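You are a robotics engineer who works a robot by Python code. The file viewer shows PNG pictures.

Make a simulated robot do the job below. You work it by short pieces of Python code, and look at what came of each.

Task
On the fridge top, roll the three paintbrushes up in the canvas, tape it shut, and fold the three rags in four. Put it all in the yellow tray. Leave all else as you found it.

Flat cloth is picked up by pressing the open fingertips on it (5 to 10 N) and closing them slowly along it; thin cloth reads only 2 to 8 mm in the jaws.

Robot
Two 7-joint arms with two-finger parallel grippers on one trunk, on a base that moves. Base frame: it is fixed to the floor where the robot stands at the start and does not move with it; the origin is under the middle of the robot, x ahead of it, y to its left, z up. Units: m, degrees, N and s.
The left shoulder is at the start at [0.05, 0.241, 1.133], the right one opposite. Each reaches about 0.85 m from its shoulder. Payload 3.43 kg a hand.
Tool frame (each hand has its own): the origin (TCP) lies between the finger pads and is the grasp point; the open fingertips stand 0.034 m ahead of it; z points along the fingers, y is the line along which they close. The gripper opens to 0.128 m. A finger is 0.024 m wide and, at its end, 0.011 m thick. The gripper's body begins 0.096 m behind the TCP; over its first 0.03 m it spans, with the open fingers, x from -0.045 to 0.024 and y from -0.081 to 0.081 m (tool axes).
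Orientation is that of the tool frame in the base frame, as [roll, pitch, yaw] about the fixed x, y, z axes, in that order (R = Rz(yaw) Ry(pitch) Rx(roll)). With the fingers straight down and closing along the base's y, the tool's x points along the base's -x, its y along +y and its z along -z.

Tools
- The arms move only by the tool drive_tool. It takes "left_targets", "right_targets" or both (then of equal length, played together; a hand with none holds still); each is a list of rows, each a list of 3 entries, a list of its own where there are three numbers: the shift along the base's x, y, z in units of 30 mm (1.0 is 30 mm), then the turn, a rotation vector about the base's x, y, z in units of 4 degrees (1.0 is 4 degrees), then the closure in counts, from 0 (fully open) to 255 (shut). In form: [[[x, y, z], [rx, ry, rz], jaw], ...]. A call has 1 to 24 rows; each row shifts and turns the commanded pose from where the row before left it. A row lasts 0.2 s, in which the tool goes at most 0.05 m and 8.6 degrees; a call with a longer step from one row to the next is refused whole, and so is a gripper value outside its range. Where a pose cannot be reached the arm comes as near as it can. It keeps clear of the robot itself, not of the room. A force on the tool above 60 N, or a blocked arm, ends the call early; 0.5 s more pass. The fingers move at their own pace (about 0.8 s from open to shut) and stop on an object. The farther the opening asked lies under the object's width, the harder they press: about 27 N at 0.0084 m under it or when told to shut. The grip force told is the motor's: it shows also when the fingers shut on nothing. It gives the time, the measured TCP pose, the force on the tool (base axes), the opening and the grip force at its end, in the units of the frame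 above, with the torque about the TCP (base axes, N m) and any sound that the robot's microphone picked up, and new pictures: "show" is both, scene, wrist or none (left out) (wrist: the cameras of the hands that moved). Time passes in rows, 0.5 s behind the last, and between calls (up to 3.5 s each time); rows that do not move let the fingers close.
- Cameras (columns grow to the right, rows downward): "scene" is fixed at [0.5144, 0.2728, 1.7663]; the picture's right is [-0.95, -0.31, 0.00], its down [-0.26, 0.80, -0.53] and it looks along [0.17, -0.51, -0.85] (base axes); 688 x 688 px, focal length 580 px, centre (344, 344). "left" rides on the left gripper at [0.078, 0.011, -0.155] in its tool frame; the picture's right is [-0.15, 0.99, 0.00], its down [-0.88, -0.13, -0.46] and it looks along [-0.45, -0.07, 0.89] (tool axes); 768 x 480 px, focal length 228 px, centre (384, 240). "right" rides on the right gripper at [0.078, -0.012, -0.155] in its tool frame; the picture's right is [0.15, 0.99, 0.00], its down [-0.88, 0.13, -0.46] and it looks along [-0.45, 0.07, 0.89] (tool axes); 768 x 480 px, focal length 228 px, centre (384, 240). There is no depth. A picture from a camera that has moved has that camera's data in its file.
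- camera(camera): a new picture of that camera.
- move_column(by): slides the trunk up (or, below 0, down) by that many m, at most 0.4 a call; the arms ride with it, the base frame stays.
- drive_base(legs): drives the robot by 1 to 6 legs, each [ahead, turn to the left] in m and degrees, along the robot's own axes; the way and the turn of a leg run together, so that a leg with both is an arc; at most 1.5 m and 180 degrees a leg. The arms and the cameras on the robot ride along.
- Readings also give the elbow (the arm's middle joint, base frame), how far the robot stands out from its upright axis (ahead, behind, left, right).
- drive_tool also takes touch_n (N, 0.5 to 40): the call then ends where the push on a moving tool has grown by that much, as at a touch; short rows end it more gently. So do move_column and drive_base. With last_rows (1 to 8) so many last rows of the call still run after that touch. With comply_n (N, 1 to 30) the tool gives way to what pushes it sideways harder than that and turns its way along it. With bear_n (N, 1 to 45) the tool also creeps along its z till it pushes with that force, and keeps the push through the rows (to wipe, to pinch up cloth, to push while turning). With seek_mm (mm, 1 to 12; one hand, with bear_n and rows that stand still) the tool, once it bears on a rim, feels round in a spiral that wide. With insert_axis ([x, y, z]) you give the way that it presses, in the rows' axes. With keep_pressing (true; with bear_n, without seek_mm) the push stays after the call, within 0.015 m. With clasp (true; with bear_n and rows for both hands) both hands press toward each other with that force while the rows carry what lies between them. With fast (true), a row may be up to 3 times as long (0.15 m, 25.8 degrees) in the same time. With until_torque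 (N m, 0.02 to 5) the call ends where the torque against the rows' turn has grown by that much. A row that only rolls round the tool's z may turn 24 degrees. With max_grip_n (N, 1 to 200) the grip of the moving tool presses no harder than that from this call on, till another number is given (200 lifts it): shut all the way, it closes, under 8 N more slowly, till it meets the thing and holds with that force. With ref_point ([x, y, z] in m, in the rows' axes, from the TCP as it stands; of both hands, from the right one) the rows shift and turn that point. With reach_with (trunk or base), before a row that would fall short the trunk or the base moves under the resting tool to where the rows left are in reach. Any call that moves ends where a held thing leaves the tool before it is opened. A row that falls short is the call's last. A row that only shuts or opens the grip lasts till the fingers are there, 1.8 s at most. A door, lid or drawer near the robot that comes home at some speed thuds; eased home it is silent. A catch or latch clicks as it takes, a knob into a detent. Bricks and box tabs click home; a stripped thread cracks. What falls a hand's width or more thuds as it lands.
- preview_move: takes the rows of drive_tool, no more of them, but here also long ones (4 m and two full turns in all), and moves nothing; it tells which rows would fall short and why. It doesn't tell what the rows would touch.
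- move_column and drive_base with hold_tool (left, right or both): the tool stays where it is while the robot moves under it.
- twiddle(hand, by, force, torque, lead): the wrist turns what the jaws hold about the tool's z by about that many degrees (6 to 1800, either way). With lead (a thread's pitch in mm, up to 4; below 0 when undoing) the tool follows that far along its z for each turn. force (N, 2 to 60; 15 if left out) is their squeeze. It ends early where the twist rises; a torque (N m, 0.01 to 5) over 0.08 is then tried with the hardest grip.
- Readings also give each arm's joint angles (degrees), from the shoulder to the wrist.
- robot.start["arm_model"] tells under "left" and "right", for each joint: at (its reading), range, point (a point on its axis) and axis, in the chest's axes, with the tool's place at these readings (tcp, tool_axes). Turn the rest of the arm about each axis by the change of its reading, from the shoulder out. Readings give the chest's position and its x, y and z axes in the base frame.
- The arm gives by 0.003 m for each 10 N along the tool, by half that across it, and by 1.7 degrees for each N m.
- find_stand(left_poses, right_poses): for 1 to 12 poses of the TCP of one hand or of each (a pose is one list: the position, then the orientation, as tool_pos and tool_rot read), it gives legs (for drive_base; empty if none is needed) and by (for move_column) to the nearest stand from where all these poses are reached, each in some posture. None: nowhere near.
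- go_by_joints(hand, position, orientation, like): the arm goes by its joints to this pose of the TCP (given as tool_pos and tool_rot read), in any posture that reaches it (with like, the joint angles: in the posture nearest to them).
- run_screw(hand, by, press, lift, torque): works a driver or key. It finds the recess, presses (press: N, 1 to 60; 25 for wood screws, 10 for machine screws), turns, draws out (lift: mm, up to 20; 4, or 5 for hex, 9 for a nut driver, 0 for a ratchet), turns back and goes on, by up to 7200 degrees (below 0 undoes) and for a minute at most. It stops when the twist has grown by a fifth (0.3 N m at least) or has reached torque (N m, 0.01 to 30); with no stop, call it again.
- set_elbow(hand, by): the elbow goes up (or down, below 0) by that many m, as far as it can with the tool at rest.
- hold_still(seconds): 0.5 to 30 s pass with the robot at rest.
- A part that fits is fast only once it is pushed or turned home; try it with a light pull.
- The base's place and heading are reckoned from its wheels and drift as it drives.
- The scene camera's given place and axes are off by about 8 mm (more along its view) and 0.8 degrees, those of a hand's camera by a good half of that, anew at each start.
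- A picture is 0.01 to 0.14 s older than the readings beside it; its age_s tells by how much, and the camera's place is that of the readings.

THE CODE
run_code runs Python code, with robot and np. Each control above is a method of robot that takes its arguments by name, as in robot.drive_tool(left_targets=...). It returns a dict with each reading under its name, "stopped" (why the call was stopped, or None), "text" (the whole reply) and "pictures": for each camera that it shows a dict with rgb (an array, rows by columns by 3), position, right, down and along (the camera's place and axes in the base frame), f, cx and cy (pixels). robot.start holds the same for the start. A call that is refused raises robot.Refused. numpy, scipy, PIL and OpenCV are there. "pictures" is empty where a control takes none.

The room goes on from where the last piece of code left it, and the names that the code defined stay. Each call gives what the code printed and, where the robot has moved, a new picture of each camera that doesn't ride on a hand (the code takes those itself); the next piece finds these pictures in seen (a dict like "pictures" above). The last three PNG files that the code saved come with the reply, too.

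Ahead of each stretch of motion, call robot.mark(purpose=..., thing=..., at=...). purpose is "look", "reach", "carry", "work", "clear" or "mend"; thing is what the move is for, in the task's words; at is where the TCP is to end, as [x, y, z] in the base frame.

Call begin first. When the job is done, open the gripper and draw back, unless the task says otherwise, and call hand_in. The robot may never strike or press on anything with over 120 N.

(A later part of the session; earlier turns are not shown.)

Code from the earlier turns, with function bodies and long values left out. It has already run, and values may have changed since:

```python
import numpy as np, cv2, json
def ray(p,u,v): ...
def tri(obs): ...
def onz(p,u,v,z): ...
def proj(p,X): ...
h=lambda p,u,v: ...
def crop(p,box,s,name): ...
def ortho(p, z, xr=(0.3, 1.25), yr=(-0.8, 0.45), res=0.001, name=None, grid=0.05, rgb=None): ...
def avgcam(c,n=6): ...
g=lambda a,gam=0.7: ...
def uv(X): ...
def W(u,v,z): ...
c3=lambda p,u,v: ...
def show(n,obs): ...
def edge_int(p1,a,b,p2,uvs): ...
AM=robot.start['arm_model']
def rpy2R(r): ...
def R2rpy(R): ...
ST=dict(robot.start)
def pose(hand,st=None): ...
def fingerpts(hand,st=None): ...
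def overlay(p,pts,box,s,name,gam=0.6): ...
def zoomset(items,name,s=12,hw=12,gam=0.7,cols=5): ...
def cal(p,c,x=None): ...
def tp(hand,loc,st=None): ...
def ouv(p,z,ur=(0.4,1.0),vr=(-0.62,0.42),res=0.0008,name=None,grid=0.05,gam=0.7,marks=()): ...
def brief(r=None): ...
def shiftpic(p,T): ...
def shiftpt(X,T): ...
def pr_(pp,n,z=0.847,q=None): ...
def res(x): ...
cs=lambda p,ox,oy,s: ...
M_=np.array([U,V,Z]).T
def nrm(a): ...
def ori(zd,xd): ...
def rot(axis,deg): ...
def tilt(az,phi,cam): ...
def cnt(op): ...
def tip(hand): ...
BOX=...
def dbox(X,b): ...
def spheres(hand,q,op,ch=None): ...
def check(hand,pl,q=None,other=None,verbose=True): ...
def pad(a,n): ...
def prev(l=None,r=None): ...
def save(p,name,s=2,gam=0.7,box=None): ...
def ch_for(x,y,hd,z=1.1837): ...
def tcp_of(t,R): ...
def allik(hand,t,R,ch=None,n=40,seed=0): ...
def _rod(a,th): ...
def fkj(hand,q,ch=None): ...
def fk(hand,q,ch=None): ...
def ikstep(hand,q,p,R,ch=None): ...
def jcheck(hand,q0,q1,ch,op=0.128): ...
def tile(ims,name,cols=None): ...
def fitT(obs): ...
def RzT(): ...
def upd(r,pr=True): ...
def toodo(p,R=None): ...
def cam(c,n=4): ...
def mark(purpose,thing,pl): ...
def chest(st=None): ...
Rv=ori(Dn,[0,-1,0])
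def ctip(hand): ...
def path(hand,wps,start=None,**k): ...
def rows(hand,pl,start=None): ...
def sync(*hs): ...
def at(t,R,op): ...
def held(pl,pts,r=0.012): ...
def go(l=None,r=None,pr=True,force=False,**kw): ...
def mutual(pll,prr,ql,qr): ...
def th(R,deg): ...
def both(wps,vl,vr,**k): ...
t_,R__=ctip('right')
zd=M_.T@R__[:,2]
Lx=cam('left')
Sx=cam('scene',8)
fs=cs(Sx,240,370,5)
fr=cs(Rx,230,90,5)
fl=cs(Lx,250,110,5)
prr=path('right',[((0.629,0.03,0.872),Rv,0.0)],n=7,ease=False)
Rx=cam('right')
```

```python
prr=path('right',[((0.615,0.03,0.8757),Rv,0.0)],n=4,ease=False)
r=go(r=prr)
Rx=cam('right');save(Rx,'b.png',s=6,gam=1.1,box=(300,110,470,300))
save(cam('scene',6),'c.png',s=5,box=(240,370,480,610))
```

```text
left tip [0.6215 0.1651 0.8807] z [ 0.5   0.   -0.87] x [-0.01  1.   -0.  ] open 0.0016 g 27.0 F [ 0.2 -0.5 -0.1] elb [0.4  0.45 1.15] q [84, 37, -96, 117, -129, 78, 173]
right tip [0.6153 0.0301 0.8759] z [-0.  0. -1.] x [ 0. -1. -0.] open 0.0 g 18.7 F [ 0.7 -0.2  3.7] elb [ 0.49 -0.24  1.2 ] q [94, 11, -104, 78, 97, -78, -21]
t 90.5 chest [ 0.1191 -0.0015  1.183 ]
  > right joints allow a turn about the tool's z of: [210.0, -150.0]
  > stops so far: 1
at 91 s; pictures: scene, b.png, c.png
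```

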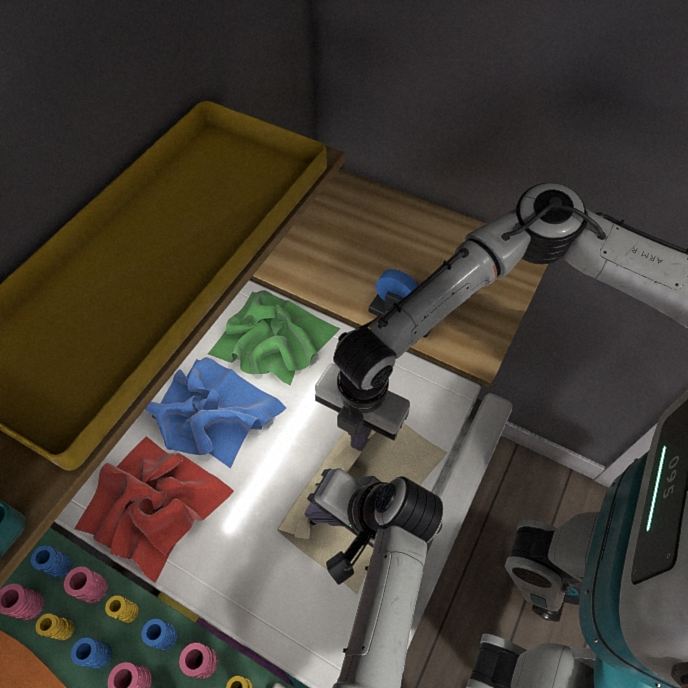

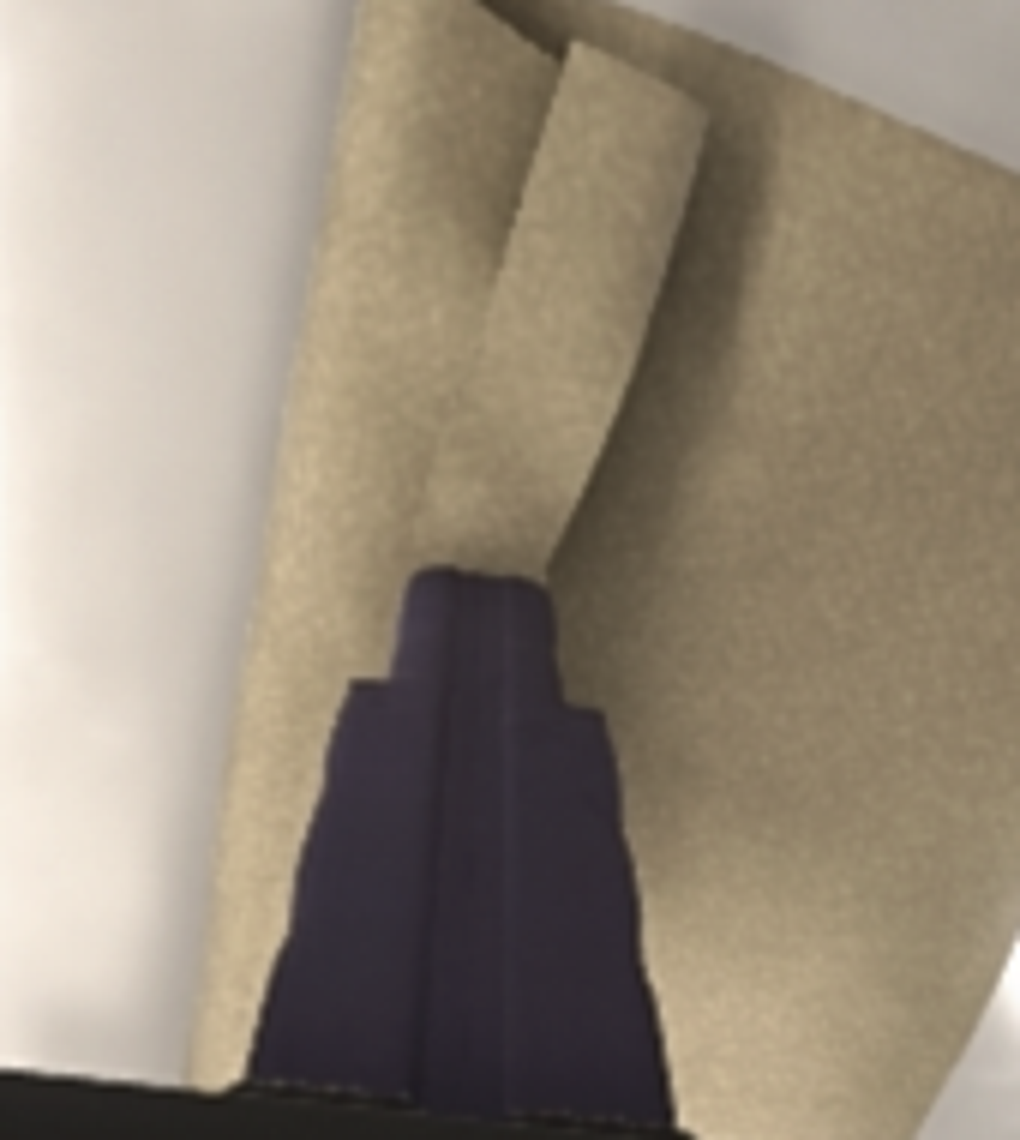

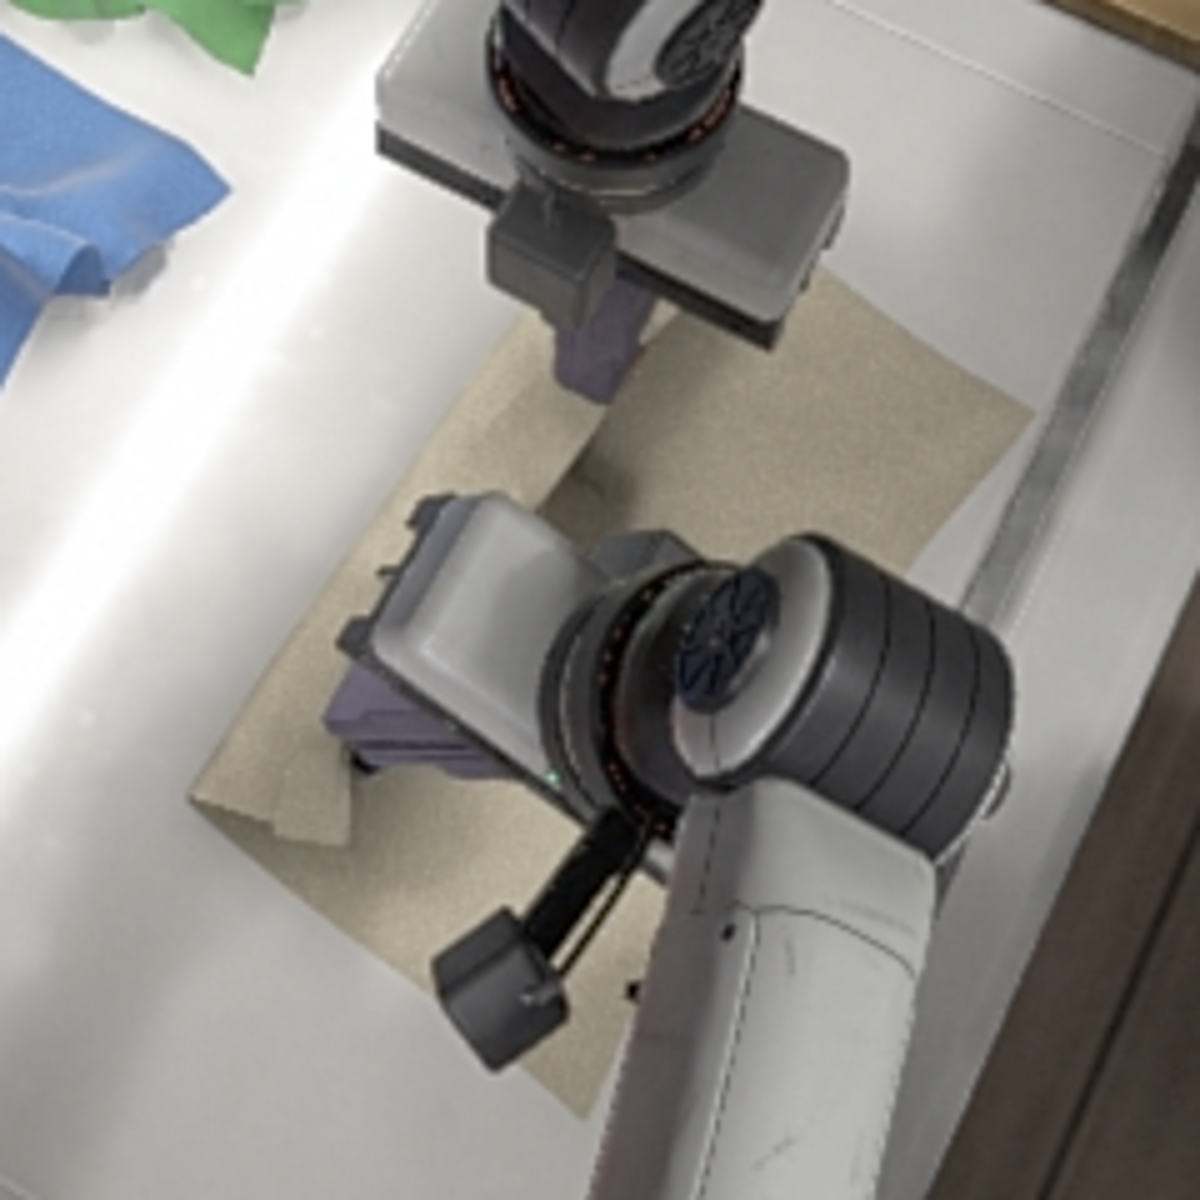

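```python
def Rh(hand,theta,out=15,yaw=0):
    base=tilt(90,out,-1) if hand=='left' else tilt(270,out,-1)
    return rot([0,0,1],yaw)@th(base,theta)
for hand,v_ in(('right',0.045),('left',0.14)):
  for out in(10,20,28):
    print(hand,out)
    q=ST[hand+'_joint angles'];st=(*ctip(hand),0.04)
    p1=path(hand,[((0.62,v_,0.89),Rh(hand,-15,out))],start=st);qs=check(hand,p1,q=q)
    p2=path(hand,[((0.62,v_,0.888),Rh(hand,76,out))],start=((0.62,v_,0.89),Rh(hand,-15,out),0.04));qs=check(hand,p2,q=qs[-1])
    print('   J7',[int(x[6]) for x in qs],'J6',[int(x[5]) for x in qs])
    k={hand+'_targets':rows(hand,p1[1::2]+[p1[-1]]+p2)[:24]};print('  ',robot.preview_move(**k)['text'][:300])
```

```text
right 10
right 5 rows err 0.0 q_end [89, 9, -97, 58, 111, -85, -38] elb [ 0.49 -0.23  1.18] wrist [ 0.69 -0.    1.15]
   near: {}
right 15 rows err 0.0002 q_end [82, 5, -132, 114, -4, -102, 42] elb [ 0.49 -0.21  1.13] wrist [ 0.36 -0.    0.95]
   near: {'fridge': (0.002, 'body', 14)}
   J7 [-35, -30, -24, -16, -8, 0, 9, 18, 25, 31, 35, 38, 40, 41, 41] J6 [-82, -78, -72, -67, -64, -63, -63, -66, -71, -76, -83, -89, -95, -99, -101]
   every row is in reach
right 20
right 6 rows err 0.0002 q_end [86, 17, -93, 66, 113, -78, -39] elb [ 0.49 -0.27  1.16] wrist [ 0.69 -0.05  1.14]
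   near: {}
right 15 rows err 0.0002 q_end [71, 22, -122, 118, -24, -86, 28] elb [ 0.46 -0.3   1.08] wrist [ 0.37 -0.05  0.95]
   near: {'fridge': (-0.0, 'body', 14)}
   J7 [-37, -33, -27, -20, -12, -3, 4, 12, 17, 21, 24, 26, 27, 27, 28] J6 [-75, -71, -65, -60, -56, -54, -55, -58, -62, -67, -72, -77, -82, -85, -86]
   every row is in reach
right 28
right 7 rows err 0.0 q_end [83, 23, -90, 70, 115, -73, -41] elb [ 0.48 -0.3   1.15] wrist [ 0.68 -0.08  1.12]
   near: {}
right 15 rows err 0.0002 q_end [60, 34, -110, 119, -34, -68, 20] elb [ 0.42 -0.36  1.04] wrist [ 0.39 -0.08  0.95]
   near: {'fridge': (-0.003, 'body', 14)}
   J7 [-39, -36, -32, -26, -18, -10, -1, 5, 9, 13, 15, 16, 18, 19, 19] J6 [-70, -65, -59, -53, -49, -47, -47, -50, -53, -56, -60, -63, -65, -67, -67]
   every row is in reach
left 10
left 9 rows err 0.0002 q_end [92, 19, -101, 63, -67, 87, 129] elb [0.45 0.36 1.19] wrist [0.69 0.19 1.15]
   near: {}
left 15 rows err 0.3267 q_end [37, 49, -85, 142, -164, 76, 172] elb [0.27 0.49 1.01] wrist [0.31 0.19 1.02]
   near: {'fridge': (-0.024, 'fing', 12), 'pegs': (0.039, 'upper', 14)}
   J7 [131, 135, 141, 147, 154, 162, 170, 172, 172, 172, 172, 172, 172, 172, 172] J6 [84, 79, 72, 67, 62, 59, 60, 66, 70, 72, 72, 73, 74, 75, 75]
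   left hand would fall short: row 16, 17, 18, 19, 20 (row 16: joint 5, 7 at its end (1 is at the shoulder); short by 0.004 m and 5.0 degrees; another posture of the arm reaches the last pose; with reach_with the robot looks for a place from which the rows are in reach)
left 20
left 9 rows err 0.0001 q_end [89, 25, -98, 65, -62, 82, 126] elb [0.44 0.39 1.18] wrist [0.69 0.23 1.14]
   near: {}
left 15 rows err 0.0021 q_end [-16, 7, -13, 124, -161, 31, 79] elb [0.09 0.29 0.88] wrist [0.37 0.23 0.95]
   near: {'fridge': (-0.0, 'body', 14), 'pegs': (-0.036, 'upper', 10)}
   J7 [127, 130, 134, 138, 144, 152, 160, 167, 170, 172, 130, 83, 80, 79, 79] J6 [79, 74, 67, 60, 54, 50, 48, 48, 50, 52, 60, 59, 46, 36, 31]
   left hand would fall short: row 17, 18, 19, 20 (row 17: joint 5 at its end (1 is at the shoulder); short by 0.005 m and 9.0 degrees; another posture of the arm reaches the last pose; with reach_with the robot looks for a place from which the rows are in reach)
left 28
left 10 rows err 0.0002 q_end [87, 29, -96, 66, -58, 79, 122] elb [0.42 0.42 1.16] wrist [0.68 0.27 1.12]
   near: {}
left 15 rows err 0.0002 q_end [-7, 32, -25, 121, -164, 22, 107] elb [0.13 0.42 0.92] wrist [0.39 0.27 0.95]
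   near: {'fridge': (-0.003, 'body', 14), 'pegs': (-0.042, 'fore', 14)}
   J7 [122, 124, 127, 130, 134, 140, 147, 156, 162, 166, 160, 135, 118, 109, 106] J6 [75, 70, 63, 56, 49, 43, 39, 37, 36, 37, 38, 37, 31, 25, 21]
   every row is in reach
at 91 s; pictures: scene
```

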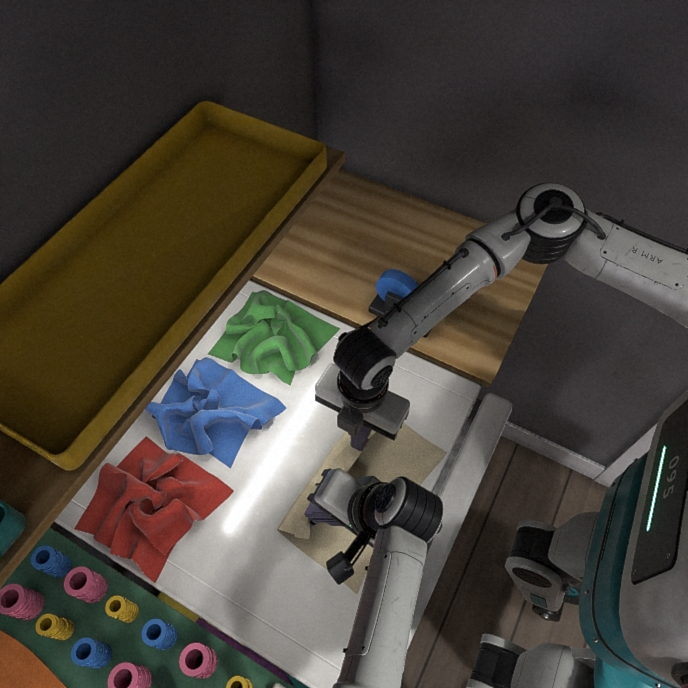

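```python
def jeval(hand,q0,q1,op=0.05,other=None):
    q0=np.array(q0,float);q1=np.array(q1,float);a=fk(hand,q0)[0];b=fk(hand,q1)[0];dev=0;cl=(9,);zmin=9;mu=9
    oS=spheres(other[0],other[1],0.05) if other else []
    for s in np.linspace(0,1,21):
        q=q0+(q1-q0)*s;t,R,P_,A_=fkj(hand,q)
        lam=np.clip((t-a)@(b-a)/((b-a)@(b-a)+1e-9),0,1);dev=max(dev,np.linalg.norm(t-a-lam*(b-a)));zmin=min(zmin,t[2])
        S_=spheres(hand,q,op)+[('tip',t+0.03*R[:,2],0.02)];X=np.array([M_.T@x[1] for x in S_]);r=np.array([x[2] for x in S_])
        for n,bx in BOX.items():
            d=dbox(X,bx)-r;i=d.argmin()
            if d[i]<cl[0]:cl=(round(float(d[i]),3),n,S_[i][0],round(s,2))
        for y in oS: mu=min(mu,(np.linalg.norm(np.array([x[1] for x in S_])-y[1],axis=1)-r-y[2]).min())
    return round(dev,3),round(min(a[2],b[2])-zmin,3),cl,round(mu,3)
BOX['roll']=([0.59,-0.06,0.8],[0.665,0.22,0.885])
qr_=ikstep('right',ST['right_joint angles'],tcp_of((0.63,0.05,0.90),Rh('right',-3,15)),Rh('right',-3,15))[0]
for tstart,ths,outs in(((0.59,0.18,0.93),30,10),((0.58,0.2,0.96),32,20),((0.60,0.22,0.97),35,25)):
    p1=path('left',[((0.608,0.167,0.902),Rh('left',30,2)),(tstart,Rh('left',ths,outs))]);qs=check('left',p1)
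    for tend,the in(((0.60,0.16,0.96),-5),((0.60,0.2,0.97),5)):
        Re=Rh('left',the,20)
        for seed in([100,25,-110,80,110,-70,-40],[125,20,-140,80,140,-50,-40],[80,35,-80,80,100,-90,-40]):
            q1,e=ikstep('left',seed,tcp_of(tend,Re),Re)
            print('     ',tend,q1.round().astype(int).tolist(),round(e,4),uv(fk('left',q1)[2][3]).round(2),jeval('left',qs[-1],q1,other=('right',qr_)))
```

```text
left 4 rows err 0.0001 q_end [95, 51, -100, 127, -119, 66, 167] elb [0.35 0.5  1.2 ] wrist [0.46 0.23 1.16]
   near: {'roll': (0.044, 'fing', 0)}
      (0.6, 0.16, 0.96) [103, 37, -104, 87, 119, -74, -48] 0.0 [0.4  0.45 1.24] (np.float64(0.217), np.float64(0.005), (0.024, 'shelf', 'tip', np.float64(0.6)), np.float64(-0.046))
      (0.6, 0.16, 0.96) [123, 27, -135, 87, 145, -60, -62] 0.0 [0.39 0.41 1.32] (np.float64(0.185), np.float64(0.011), (0.028, 'roll', 'tip', np.float64(0.0)), np.float64(-0.043))
      (0.6, 0.16, 0.96) [84, 37, -76, 87, 102, -89, -42] 0.0001 [0.4  0.45 1.16] (np.float64(0.263), np.float64(0.0), (-0.016, 'shelf', 'tip', np.float64(0.65)), np.float64(-0.064))
      (0.6, 0.2, 0.97) [107, 48, -106, 99, 112, -68, -48] 0.0 [0.35 0.49 1.24] (np.float64(0.226), np.float64(0.004), (0.028, 'roll', 'tip', np.float64(0.0)), np.float64(-0.039))
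      (0.6, 0.2, 0.97) [130, 37, -140, 99, 137, -51, -62] 0.0 [0.35 0.45 1.34] (np.float64(0.206), np.float64(0.01), (0.028, 'roll', 'tip', np.float64(0.0)), np.float64(-0.044))
      (0.6, 0.2, 0.97) [83, 48, -74, 99, 97, -84, -44] 0.0 [0.36 0.49 1.16] (np.float64(0.265), np.float64(0.0), (0.002, 'shelf', 'tip', np.float64(0.7)), np.float64(-0.042))
left 6 rows err 0.0001 q_end [101, 65, -104, 130, -109, 51, 154] elb [0.28 0.54 1.21] wrist [0.45 0.29 1.18]
   near: {'roll': (0.043, 'fing', 0)}
      (0.6, 0.16, 0.96) [103, 37, -104, 87, 119, -74, -48] 0.0 [0.4  0.45 1.24] (np.float64(0.214), np.float64(0.002), (0.013, 'shelf', 'tip', np.float64(0.6)), np.float64(-0.005))
      (0.6, 0.16, 0.96) [123, 27, -135, 87, 145, -60, -62] 0.0 [0.39 0.41 1.32] (np.float64(0.156), np.float64(0.012), (0.042, 'roll', 'tip', np.float64(0.9)), np.float64(-0.021))
      (0.6, 0.16, 0.96) [84, 37, -76, 87, 102, -89, -42] 0.0001 [0.4  0.45 1.16] (np.float64(0.263), np.float64(0.0), (-0.019, 'shelf', 'tip', np.float64(0.6)), np.float64(-0.01))
      (0.6, 0.2, 0.97) [107, 48, -106, 99, 112, -68, -48] 0.0 [0.35 0.49 1.24] (np.float64(0.207), np.float64(0.0), (0.029, 'shelf', 'tip', np.float64(0.65)), np.float64(0.008))
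      (0.6, 0.2, 0.97) [130, 37, -140, 99, 137, -51, -62] 0.0 [0.35 0.45 1.34] (np.float64(0.171), np.float64(0.0), (0.059, 'roll', 'tip', np.float64(0.0)), np.float64(-0.007))
      (0.6, 0.2, 0.97) [83, 48, -74, 99, 97, -84, -44] 0.0 [0.36 0.49 1.16] (np.float64(0.252), np.float64(0.0), (-0.003, 'shelf', 'tip', np.float64(0.65)), np.float64(0.002))
left 6 rows err 0.0001 q_end [103, 70, -107, 126, -102, 43, 140] elb [0.26 0.56 1.2 ] wrist [0.46 0.33 1.17]
   near: {'roll': (0.046, 'fing', 0)}
      (0.6, 0.16, 0.96) [103, 37, -104, 87, 119, -74, -48] 0.0 [0.4  0.45 1.24] (np.float64(0.223), np.float64(0.007), (-0.001, 'shelf', 'tip', np.float64(0.55)), np.float64(0.037))
      (0.6, 0.16, 0.96) [123, 27, -135, 87, 145, -60, -62] 0.0 [0.39 0.41 1.32] (np.float64(0.165), np.float64(0.016), (0.042, 'roll', 'tip', np.float64(0.9)), np.float64(0.017))
      (0.6, 0.16, 0.96) [84, 37, -76, 87, 102, -89, -42] 0.0001 [0.4  0.45 1.16] (np.float64(0.269), np.float64(0.004), (-0.027, 'shelf', 'tip', np.float64(0.6)), np.float64(0.039))
      (0.6, 0.2, 0.97) [107, 48, -106, 99, 112, -68, -48] 0.0 [0.35 0.49 1.24] (np.float64(0.206), np.float64(0.0), (0.016, 'shelf', 'tip', np.float64(0.6)), np.float64(0.042))
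      (0.6, 0.2, 0.97) [130, 37, -140, 99, 137, -51, -62] 0.0 [0.35 0.45 1.34] (np.float64(0.155), np.float64(0.0), (0.063, 'roll', 'tip', np.float64(0.95)), np.float64(0.025))
      (0.6, 0.2, 0.97) [83, 48, -74, 99, 97, -84, -44] 0.0 [0.36 0.49 1.16] (np.float64(0.249), np.float64(0.0), (-0.011, 'shelf', 'tip', np.float64(0.65)), np.float64(0.044))
at 91 s; pictures: none, as the robot has not moved
```

```python
ps=cam('scene');pL=cam('left');pR=cam('right')
save(ps,'a.png',1.6)
save(pL,'b.png',1.6);save(pR,'c.png',1.6)
```

```text
at 91 s; pictures: a.png, b.png, c.png
```

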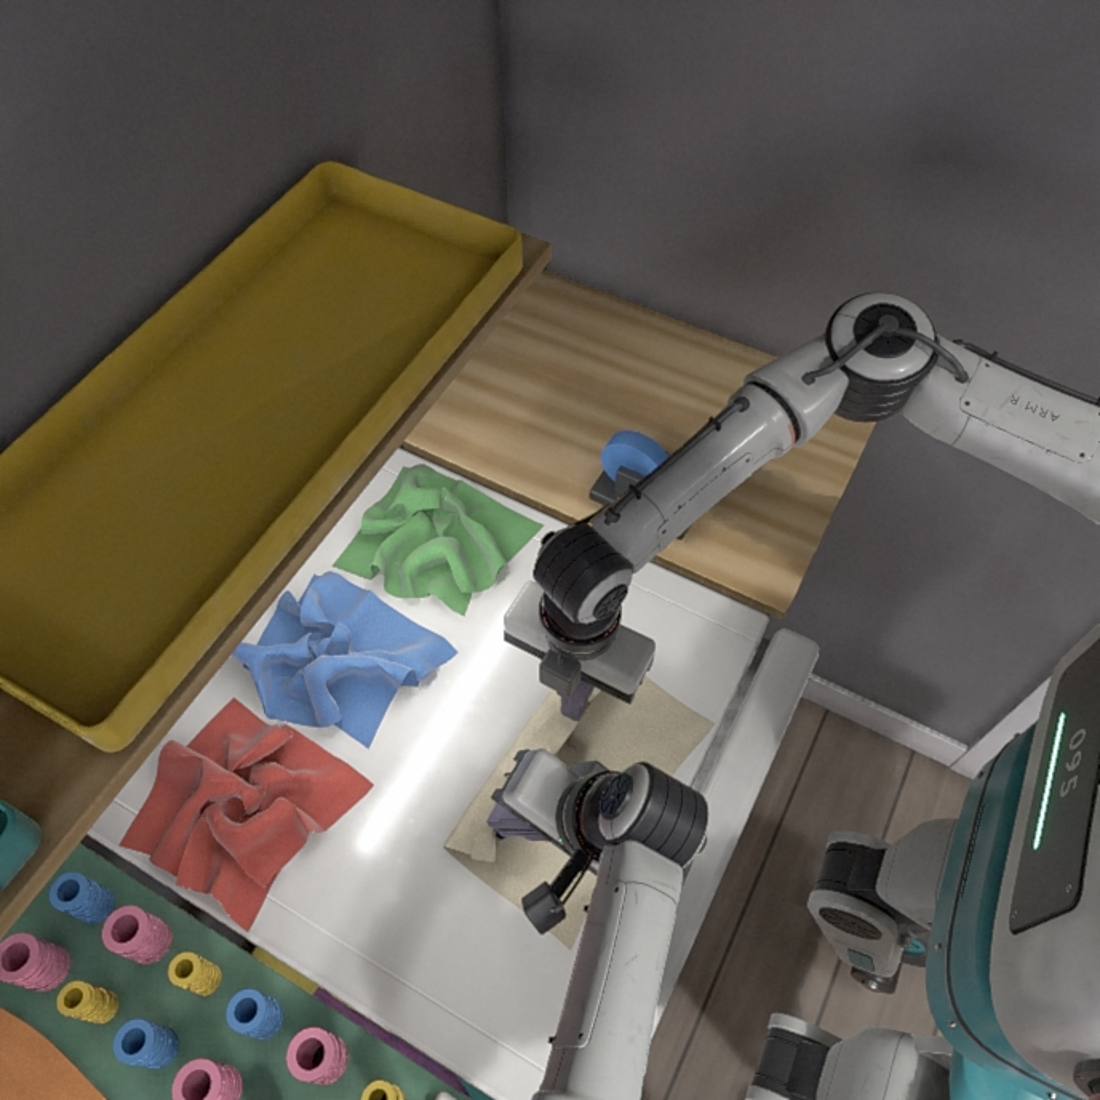

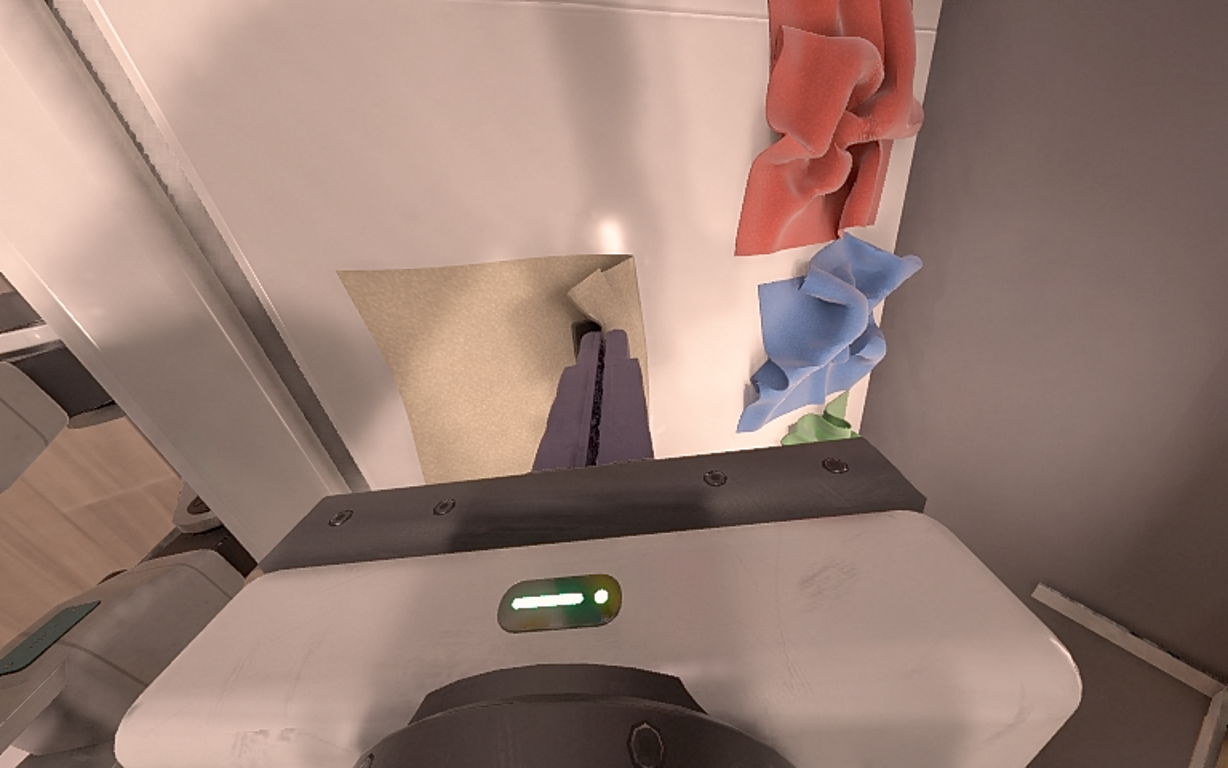

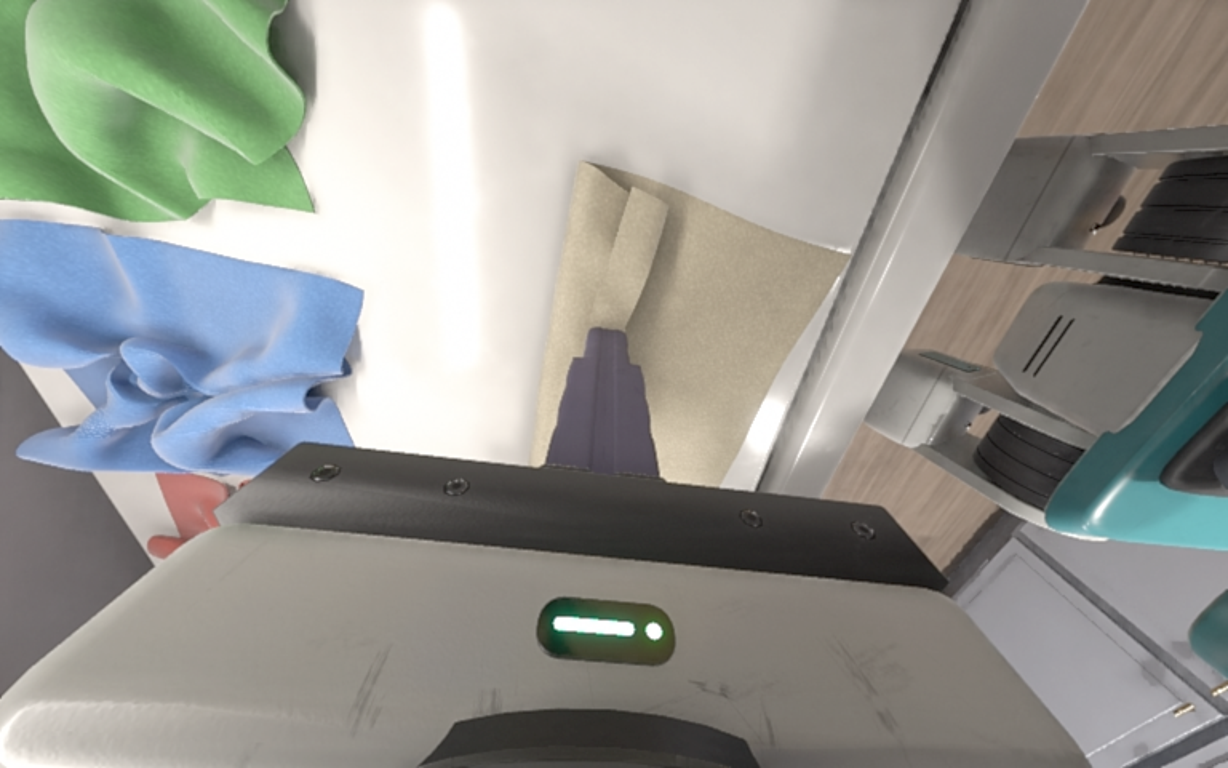

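```python
brief()
print(ctip('left')[0],ctip('right')[0])
tR=ctip('right')[0];tL,RL=ctip('left')
r1=path('right',[((0.629,tR[1],tR[2]),Rv,0)],n=3,ease=False)
l1=[at(tL,RL,0)]*3+[at(tL,RL,0.016)]*3
l2=path('left',[((0.608,0.167,0.902),Rh('left',30,2),0.016),((0.60,0.22,0.97),Rh('left',35,25),0.06)],start=(tL,RL,0.016))
r2=path('right',[((0.630,0.027,0.895),Rv,0.01),((0.632,0.0,0.935),Rh('right',-3,15),0.075)],start=((0.629,tR[1],tR[2]),Rv,0))
pl=l1+l2;pr_=pad(r1,8)+r2
ql=check('left',pl);qr=check('right',pr_);mutual(pl,pr_,ql,qr)
prev(pl,pr_)
for like in ([130,37,-140,99,137,-51,-62],):
    q1,e=ikstep('left',like,tcp_of((0.60,0.20,0.97),Rh('left',5,20)),Rh('left',5,20));print(q1.round(),e)
    print(jeval('left',ql[-1],q1,0.06,other=('right',qr[-1])))
```

```text
left tip [0.6215 0.1651 0.8807] z [ 0.5   0.   -0.87] x [-0.01  1.   -0.  ] open 0.0016 g 27.0 F [ 0.2 -0.5 -0.1] elb [0.4  0.45 1.15] q [84, 37, -96, 117, -129, 78, 173]
right tip [0.6153 0.0301 0.8759] z [-0.  0. -1.] x [ 0. -1. -0.] open 0.0 g 18.7 F [ 0.7 -0.2  3.7] elb [ 0.49 -0.24  1.2 ] q [94, 11, -104, 78, 97, -78, -21]
t 90.5 chest [ 0.1191 -0.0015  1.183 ]
[0.622 0.165 0.88 ] [0.615  0.03   0.8757]
left 12 rows err 0.0001 q_end [103, 70, -107, 126, -102, 43, 140] elb [0.26 0.56 1.2 ] wrist [0.46 0.33 1.17]
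   near: {'roll': (0.031, 'fing', 5)}
right 13 rows err 0.0002 q_end [95, 26, -96, 82, 106, -76, -32] elb [ 0.47 -0.32  1.21] wrist [ 0.65 -0.07  1.2 ]
   near: {'roll': (0.041, 'fing', 7)}
   mutual (0.06, 'body', 'body', 0)
preview: every row is in reach
[ 130.   37. -140.   99.  137.  -50.  -62.] 4.388075978823495e-05
(np.float64(0.155), np.float64(0.0), (0.063, 'roll', 'tip', np.float64(0.95)), np.float64(0.065))
at 91 s; pictures: scene
```

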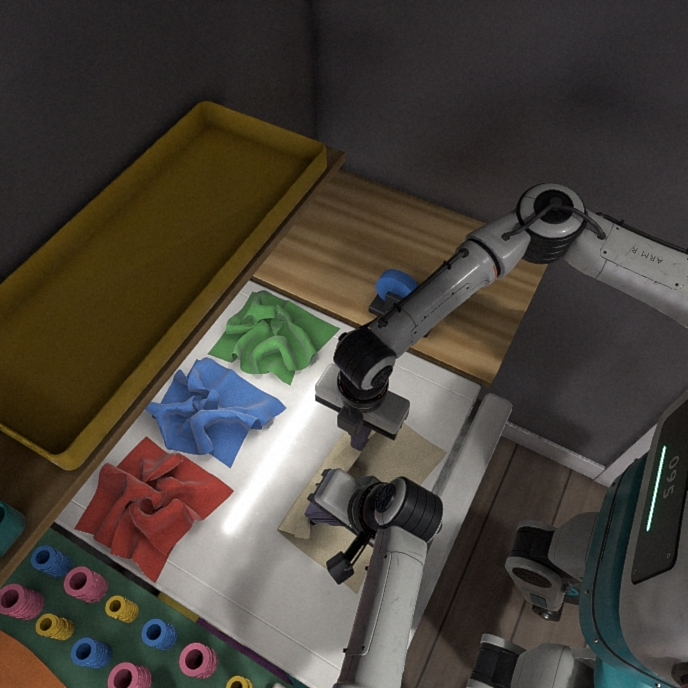

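```python
mark('mend','canvas',r1)
go(r=r1,pr=False)
mark('clear','canvas',l2)
go(l=l1[3:]+l2,r=[r1[-1]]*5+r2)
ps=cam('scene');pL=cam('left');pR=cam('right')
save(pL,'b.png',1.6);save(pR,'c.png',1.6)
ouv(ps,0.86,(0.45,0.72),(-0.1,0.28),0.0004,'a.png')
```

```text
left tip [0.5998 0.2197 0.9711] z [ 0.52 -0.42 -0.74] x [ 0.24  0.91 -0.34] open 0.0597 g 0.1 F [-1.4  0.   0.9] elb [0.26 0.56 1.17] q [82, 71, -84, 126, -104, 50, 138]
right tip [ 0.6316 -0.      0.9343] z [-0.05  0.26 -0.96] x [-0.01 -0.96 -0.26] open 0.0745 g 0.2 F [-0.5 -0.2  1.1] elb [ 0.48 -0.32  1.21] q [95, 26, -96, 82, 106, -76, -32]
t 94.2 chest [ 0.1193 -0.0018  1.1831]
  > left joints allow a turn about the tool's z of: [310.0, -30.0]
  > right joints allow a turn about the tool's z of: [230.0, -140.0]
  > stops so far: 1
at 94 s; pictures: scene, b.png, c.png, a.png
```

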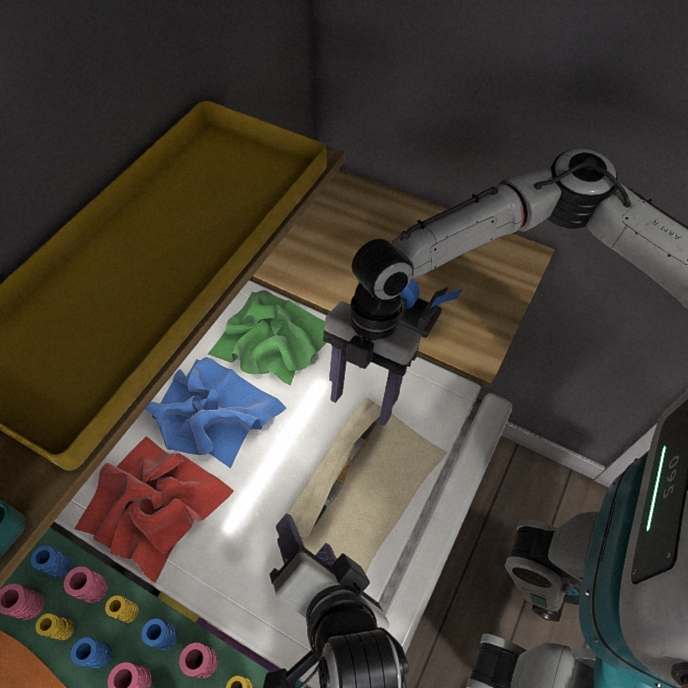

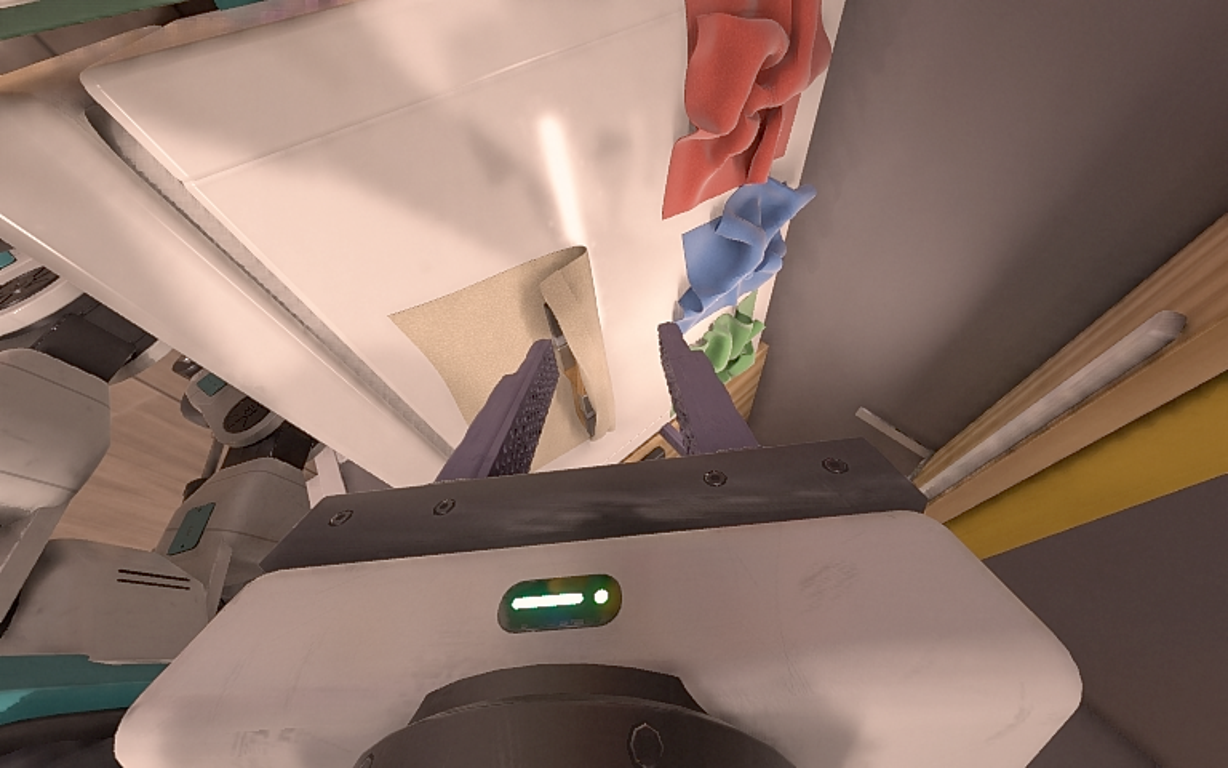

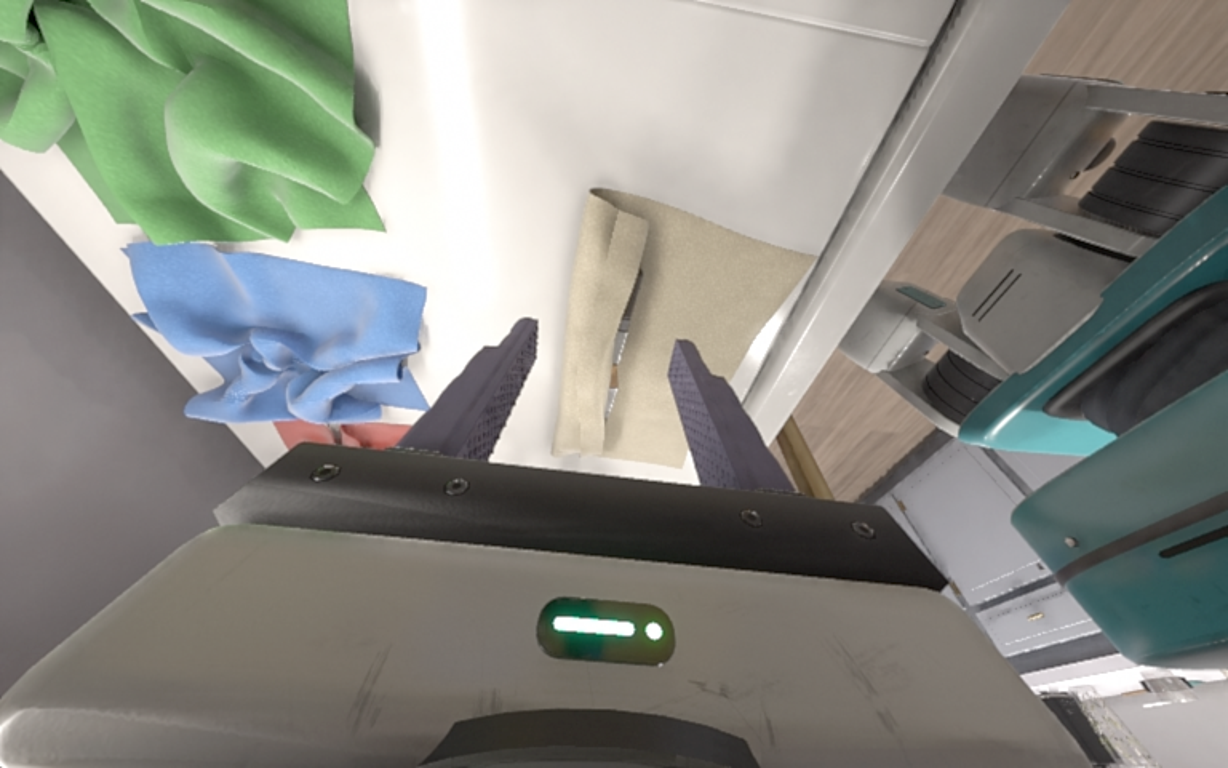

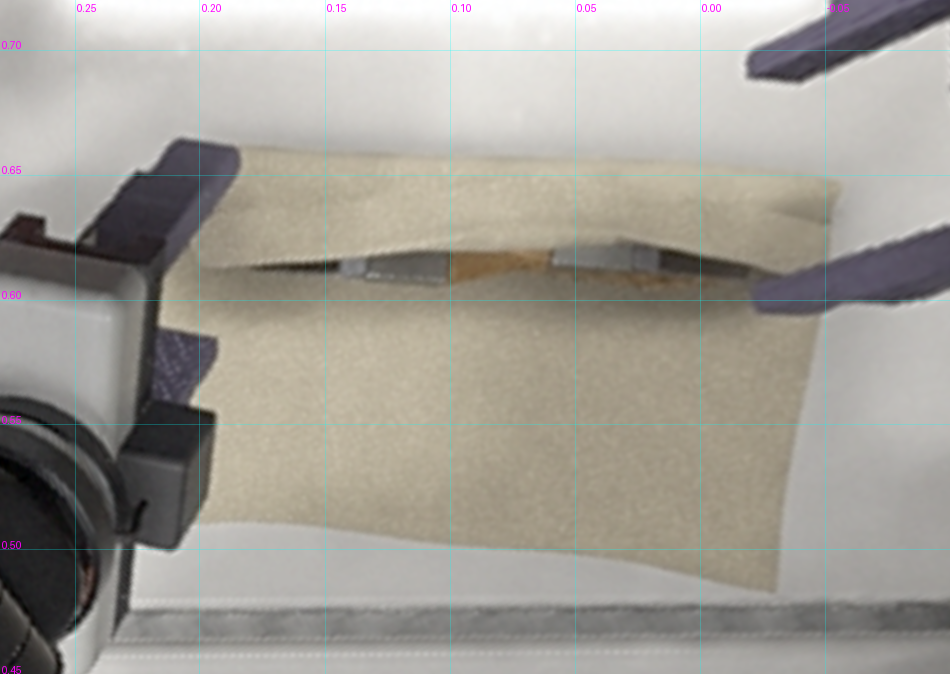

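```python
save(pR,'c.png',6,box=(320,100,460,300));save(pL,'b.png',6,box=(300,140,420,300));save(ps,'a.png',5,box=(265,380,460,570))
for nm,pp in(('R far edge',[(573/1.6,300/1.6),(566/1.6,360/1.6),(560/1.6,410/1.6),(590/1.6,195/1.6)]),):
    for z in (0.851,0.858,0.864): print(nm,z,[uv(onz(pR,a,b,z)) for a,b in pp])
```

```text
R far edge 0.851 [array([0.6548, 0.0212, 0.851 ]), array([0.657, 0.08 , 0.851]), array([0.6595, 0.1435, 0.851 ]), array([ 0.6491, -0.053 ,  0.851 ])]
R far edge 0.858 [array([0.6546, 0.0171, 0.858 ]), array([0.6567, 0.0742, 0.858 ]), array([0.6592, 0.136 , 0.858 ]), array([ 0.6491, -0.055 ,  0.858 ])]
R far edge 0.864 [array([0.6544, 0.0136, 0.864 ]), array([0.6565, 0.0693, 0.864 ]), array([0.6589, 0.1295, 0.864 ]), array([ 0.6491, -0.0566,  0.864 ])]
at 94 s; pictures: c.png, b.png, a.png
```

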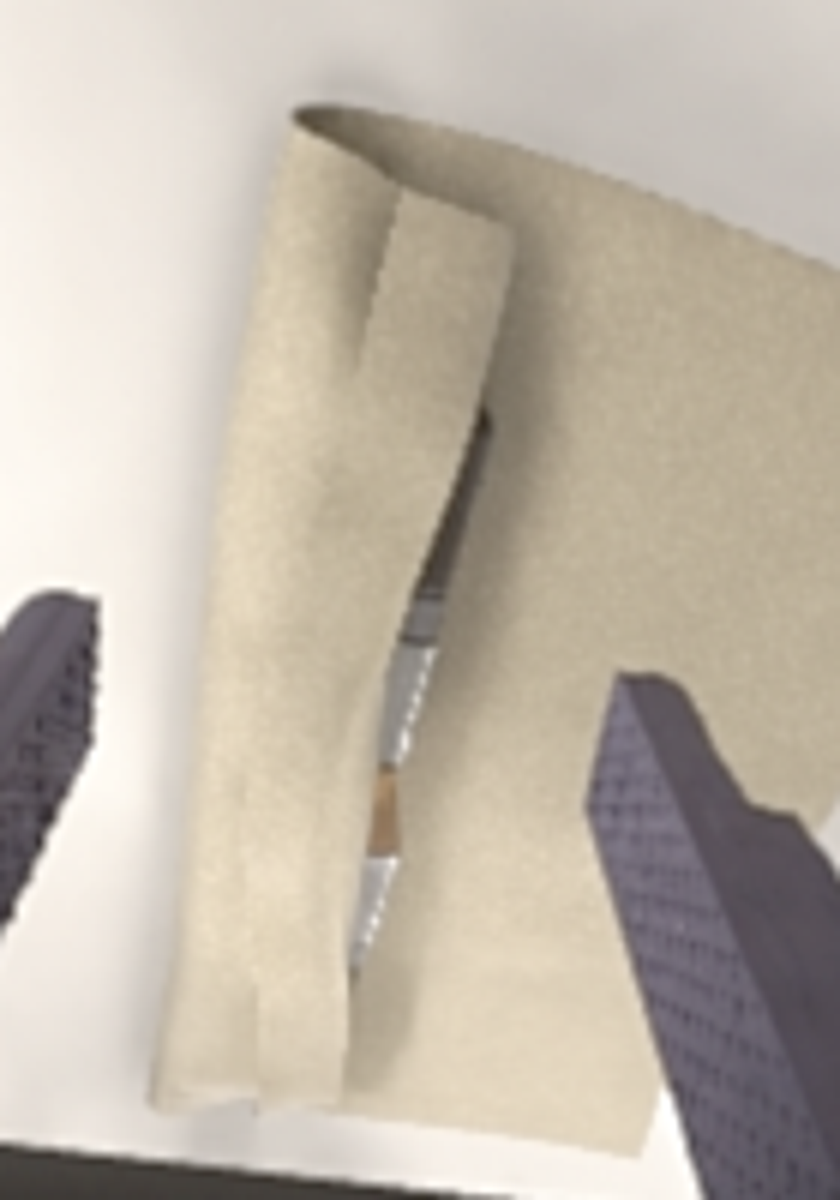

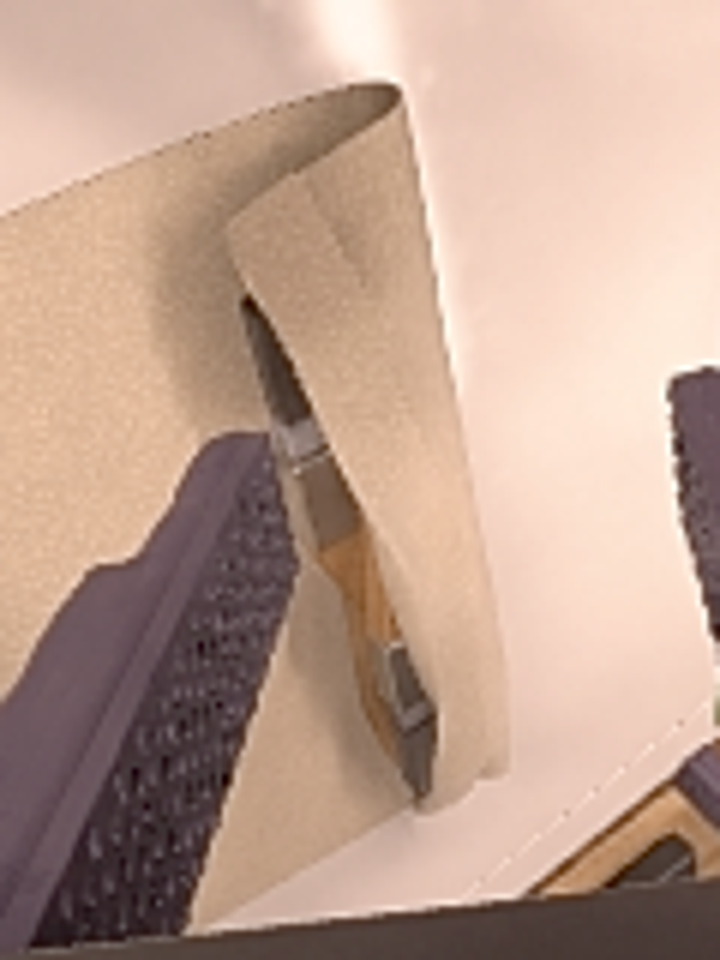

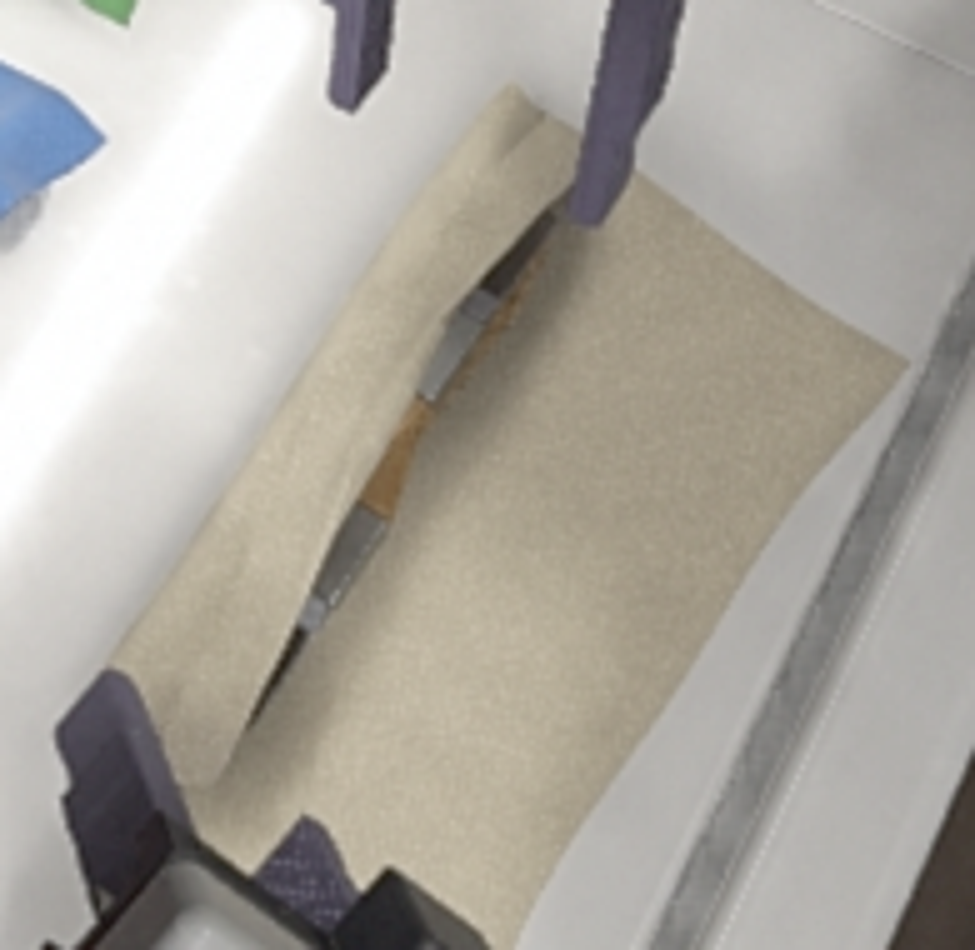

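```python
q0=ST['left_joint angles']
for tp,R_ in (((0.60,0.20,0.97),Rh('left',5,20)),((0.61,0.20,0.975),Rh('left',0,20)),((0.60,0.21,0.98),Rh('left',5,20))):
    q1,e=ikstep('left',[130,37,-140,99,137,-51,-62],tcp_of(tp,R_),R_);print(q1.round(),e)
    print(jeval('left',q0,q1,0.06,other=('right',ST['right_joint angles'])))
R_=Rh('left',5,20);tp=(0.60,0.20,0.97)
q1,e=ikstep('left',[130,37,-140,99,137,-51,-62],tcp_of(tp,R_),R_)
jcheck('left',q0,q1,None,0.06)
print(AM['left']['range'])
```

```text
[ 130.   37. -140.   99.  137.  -50.  -62.] 4.057478315726409e-05
(np.float64(0.18), np.float64(0.001), (0.062, 'roll', 'tip', np.float64(0.95)), np.float64(0.04))
[ 127.   33. -138.   90.  142.  -58.  -65.] 3.1967179158633e-05
(np.float64(0.17), np.float64(0.007), (0.057, 'shelf', 'fing', np.float64(0.6)), np.float64(0.044))
[ 131.   38. -140.   98.  137.  -53.  -63.] 2.408723224034151e-07
(np.float64(0.179), np.float64(0.0), (0.069, 'roll', 'tip', np.float64(0.0)), np.float64(0.046))
    0.0 [0.5822 0.234  0.9966] [ 0.52 -0.42 -0.74]
    0.25 [0.5597 0.0985 1.0842] [ 0.28 -0.89 -0.36]
    0.5 [0.6651 0.1057 1.1264] [ 0.59 -0.78 -0.2 ]
    0.75 [0.7053 0.1868 1.0363] [ 0.64 -0.41 -0.65]
    1.0 [0.5972 0.2116 1.0019] [ 0.08 -0.34 -0.94]
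dev 0.18 elbow v 0.379 {}
[[-66.0, 170.0], [-23.0, 147.0], [-147.0, 147.0], [2.0, 144.0], [-164.0, 164.0], [-115.0, 115.0], [-172.0, 172.0]]
at 94 s; pictures: none, as the robot has not moved
```

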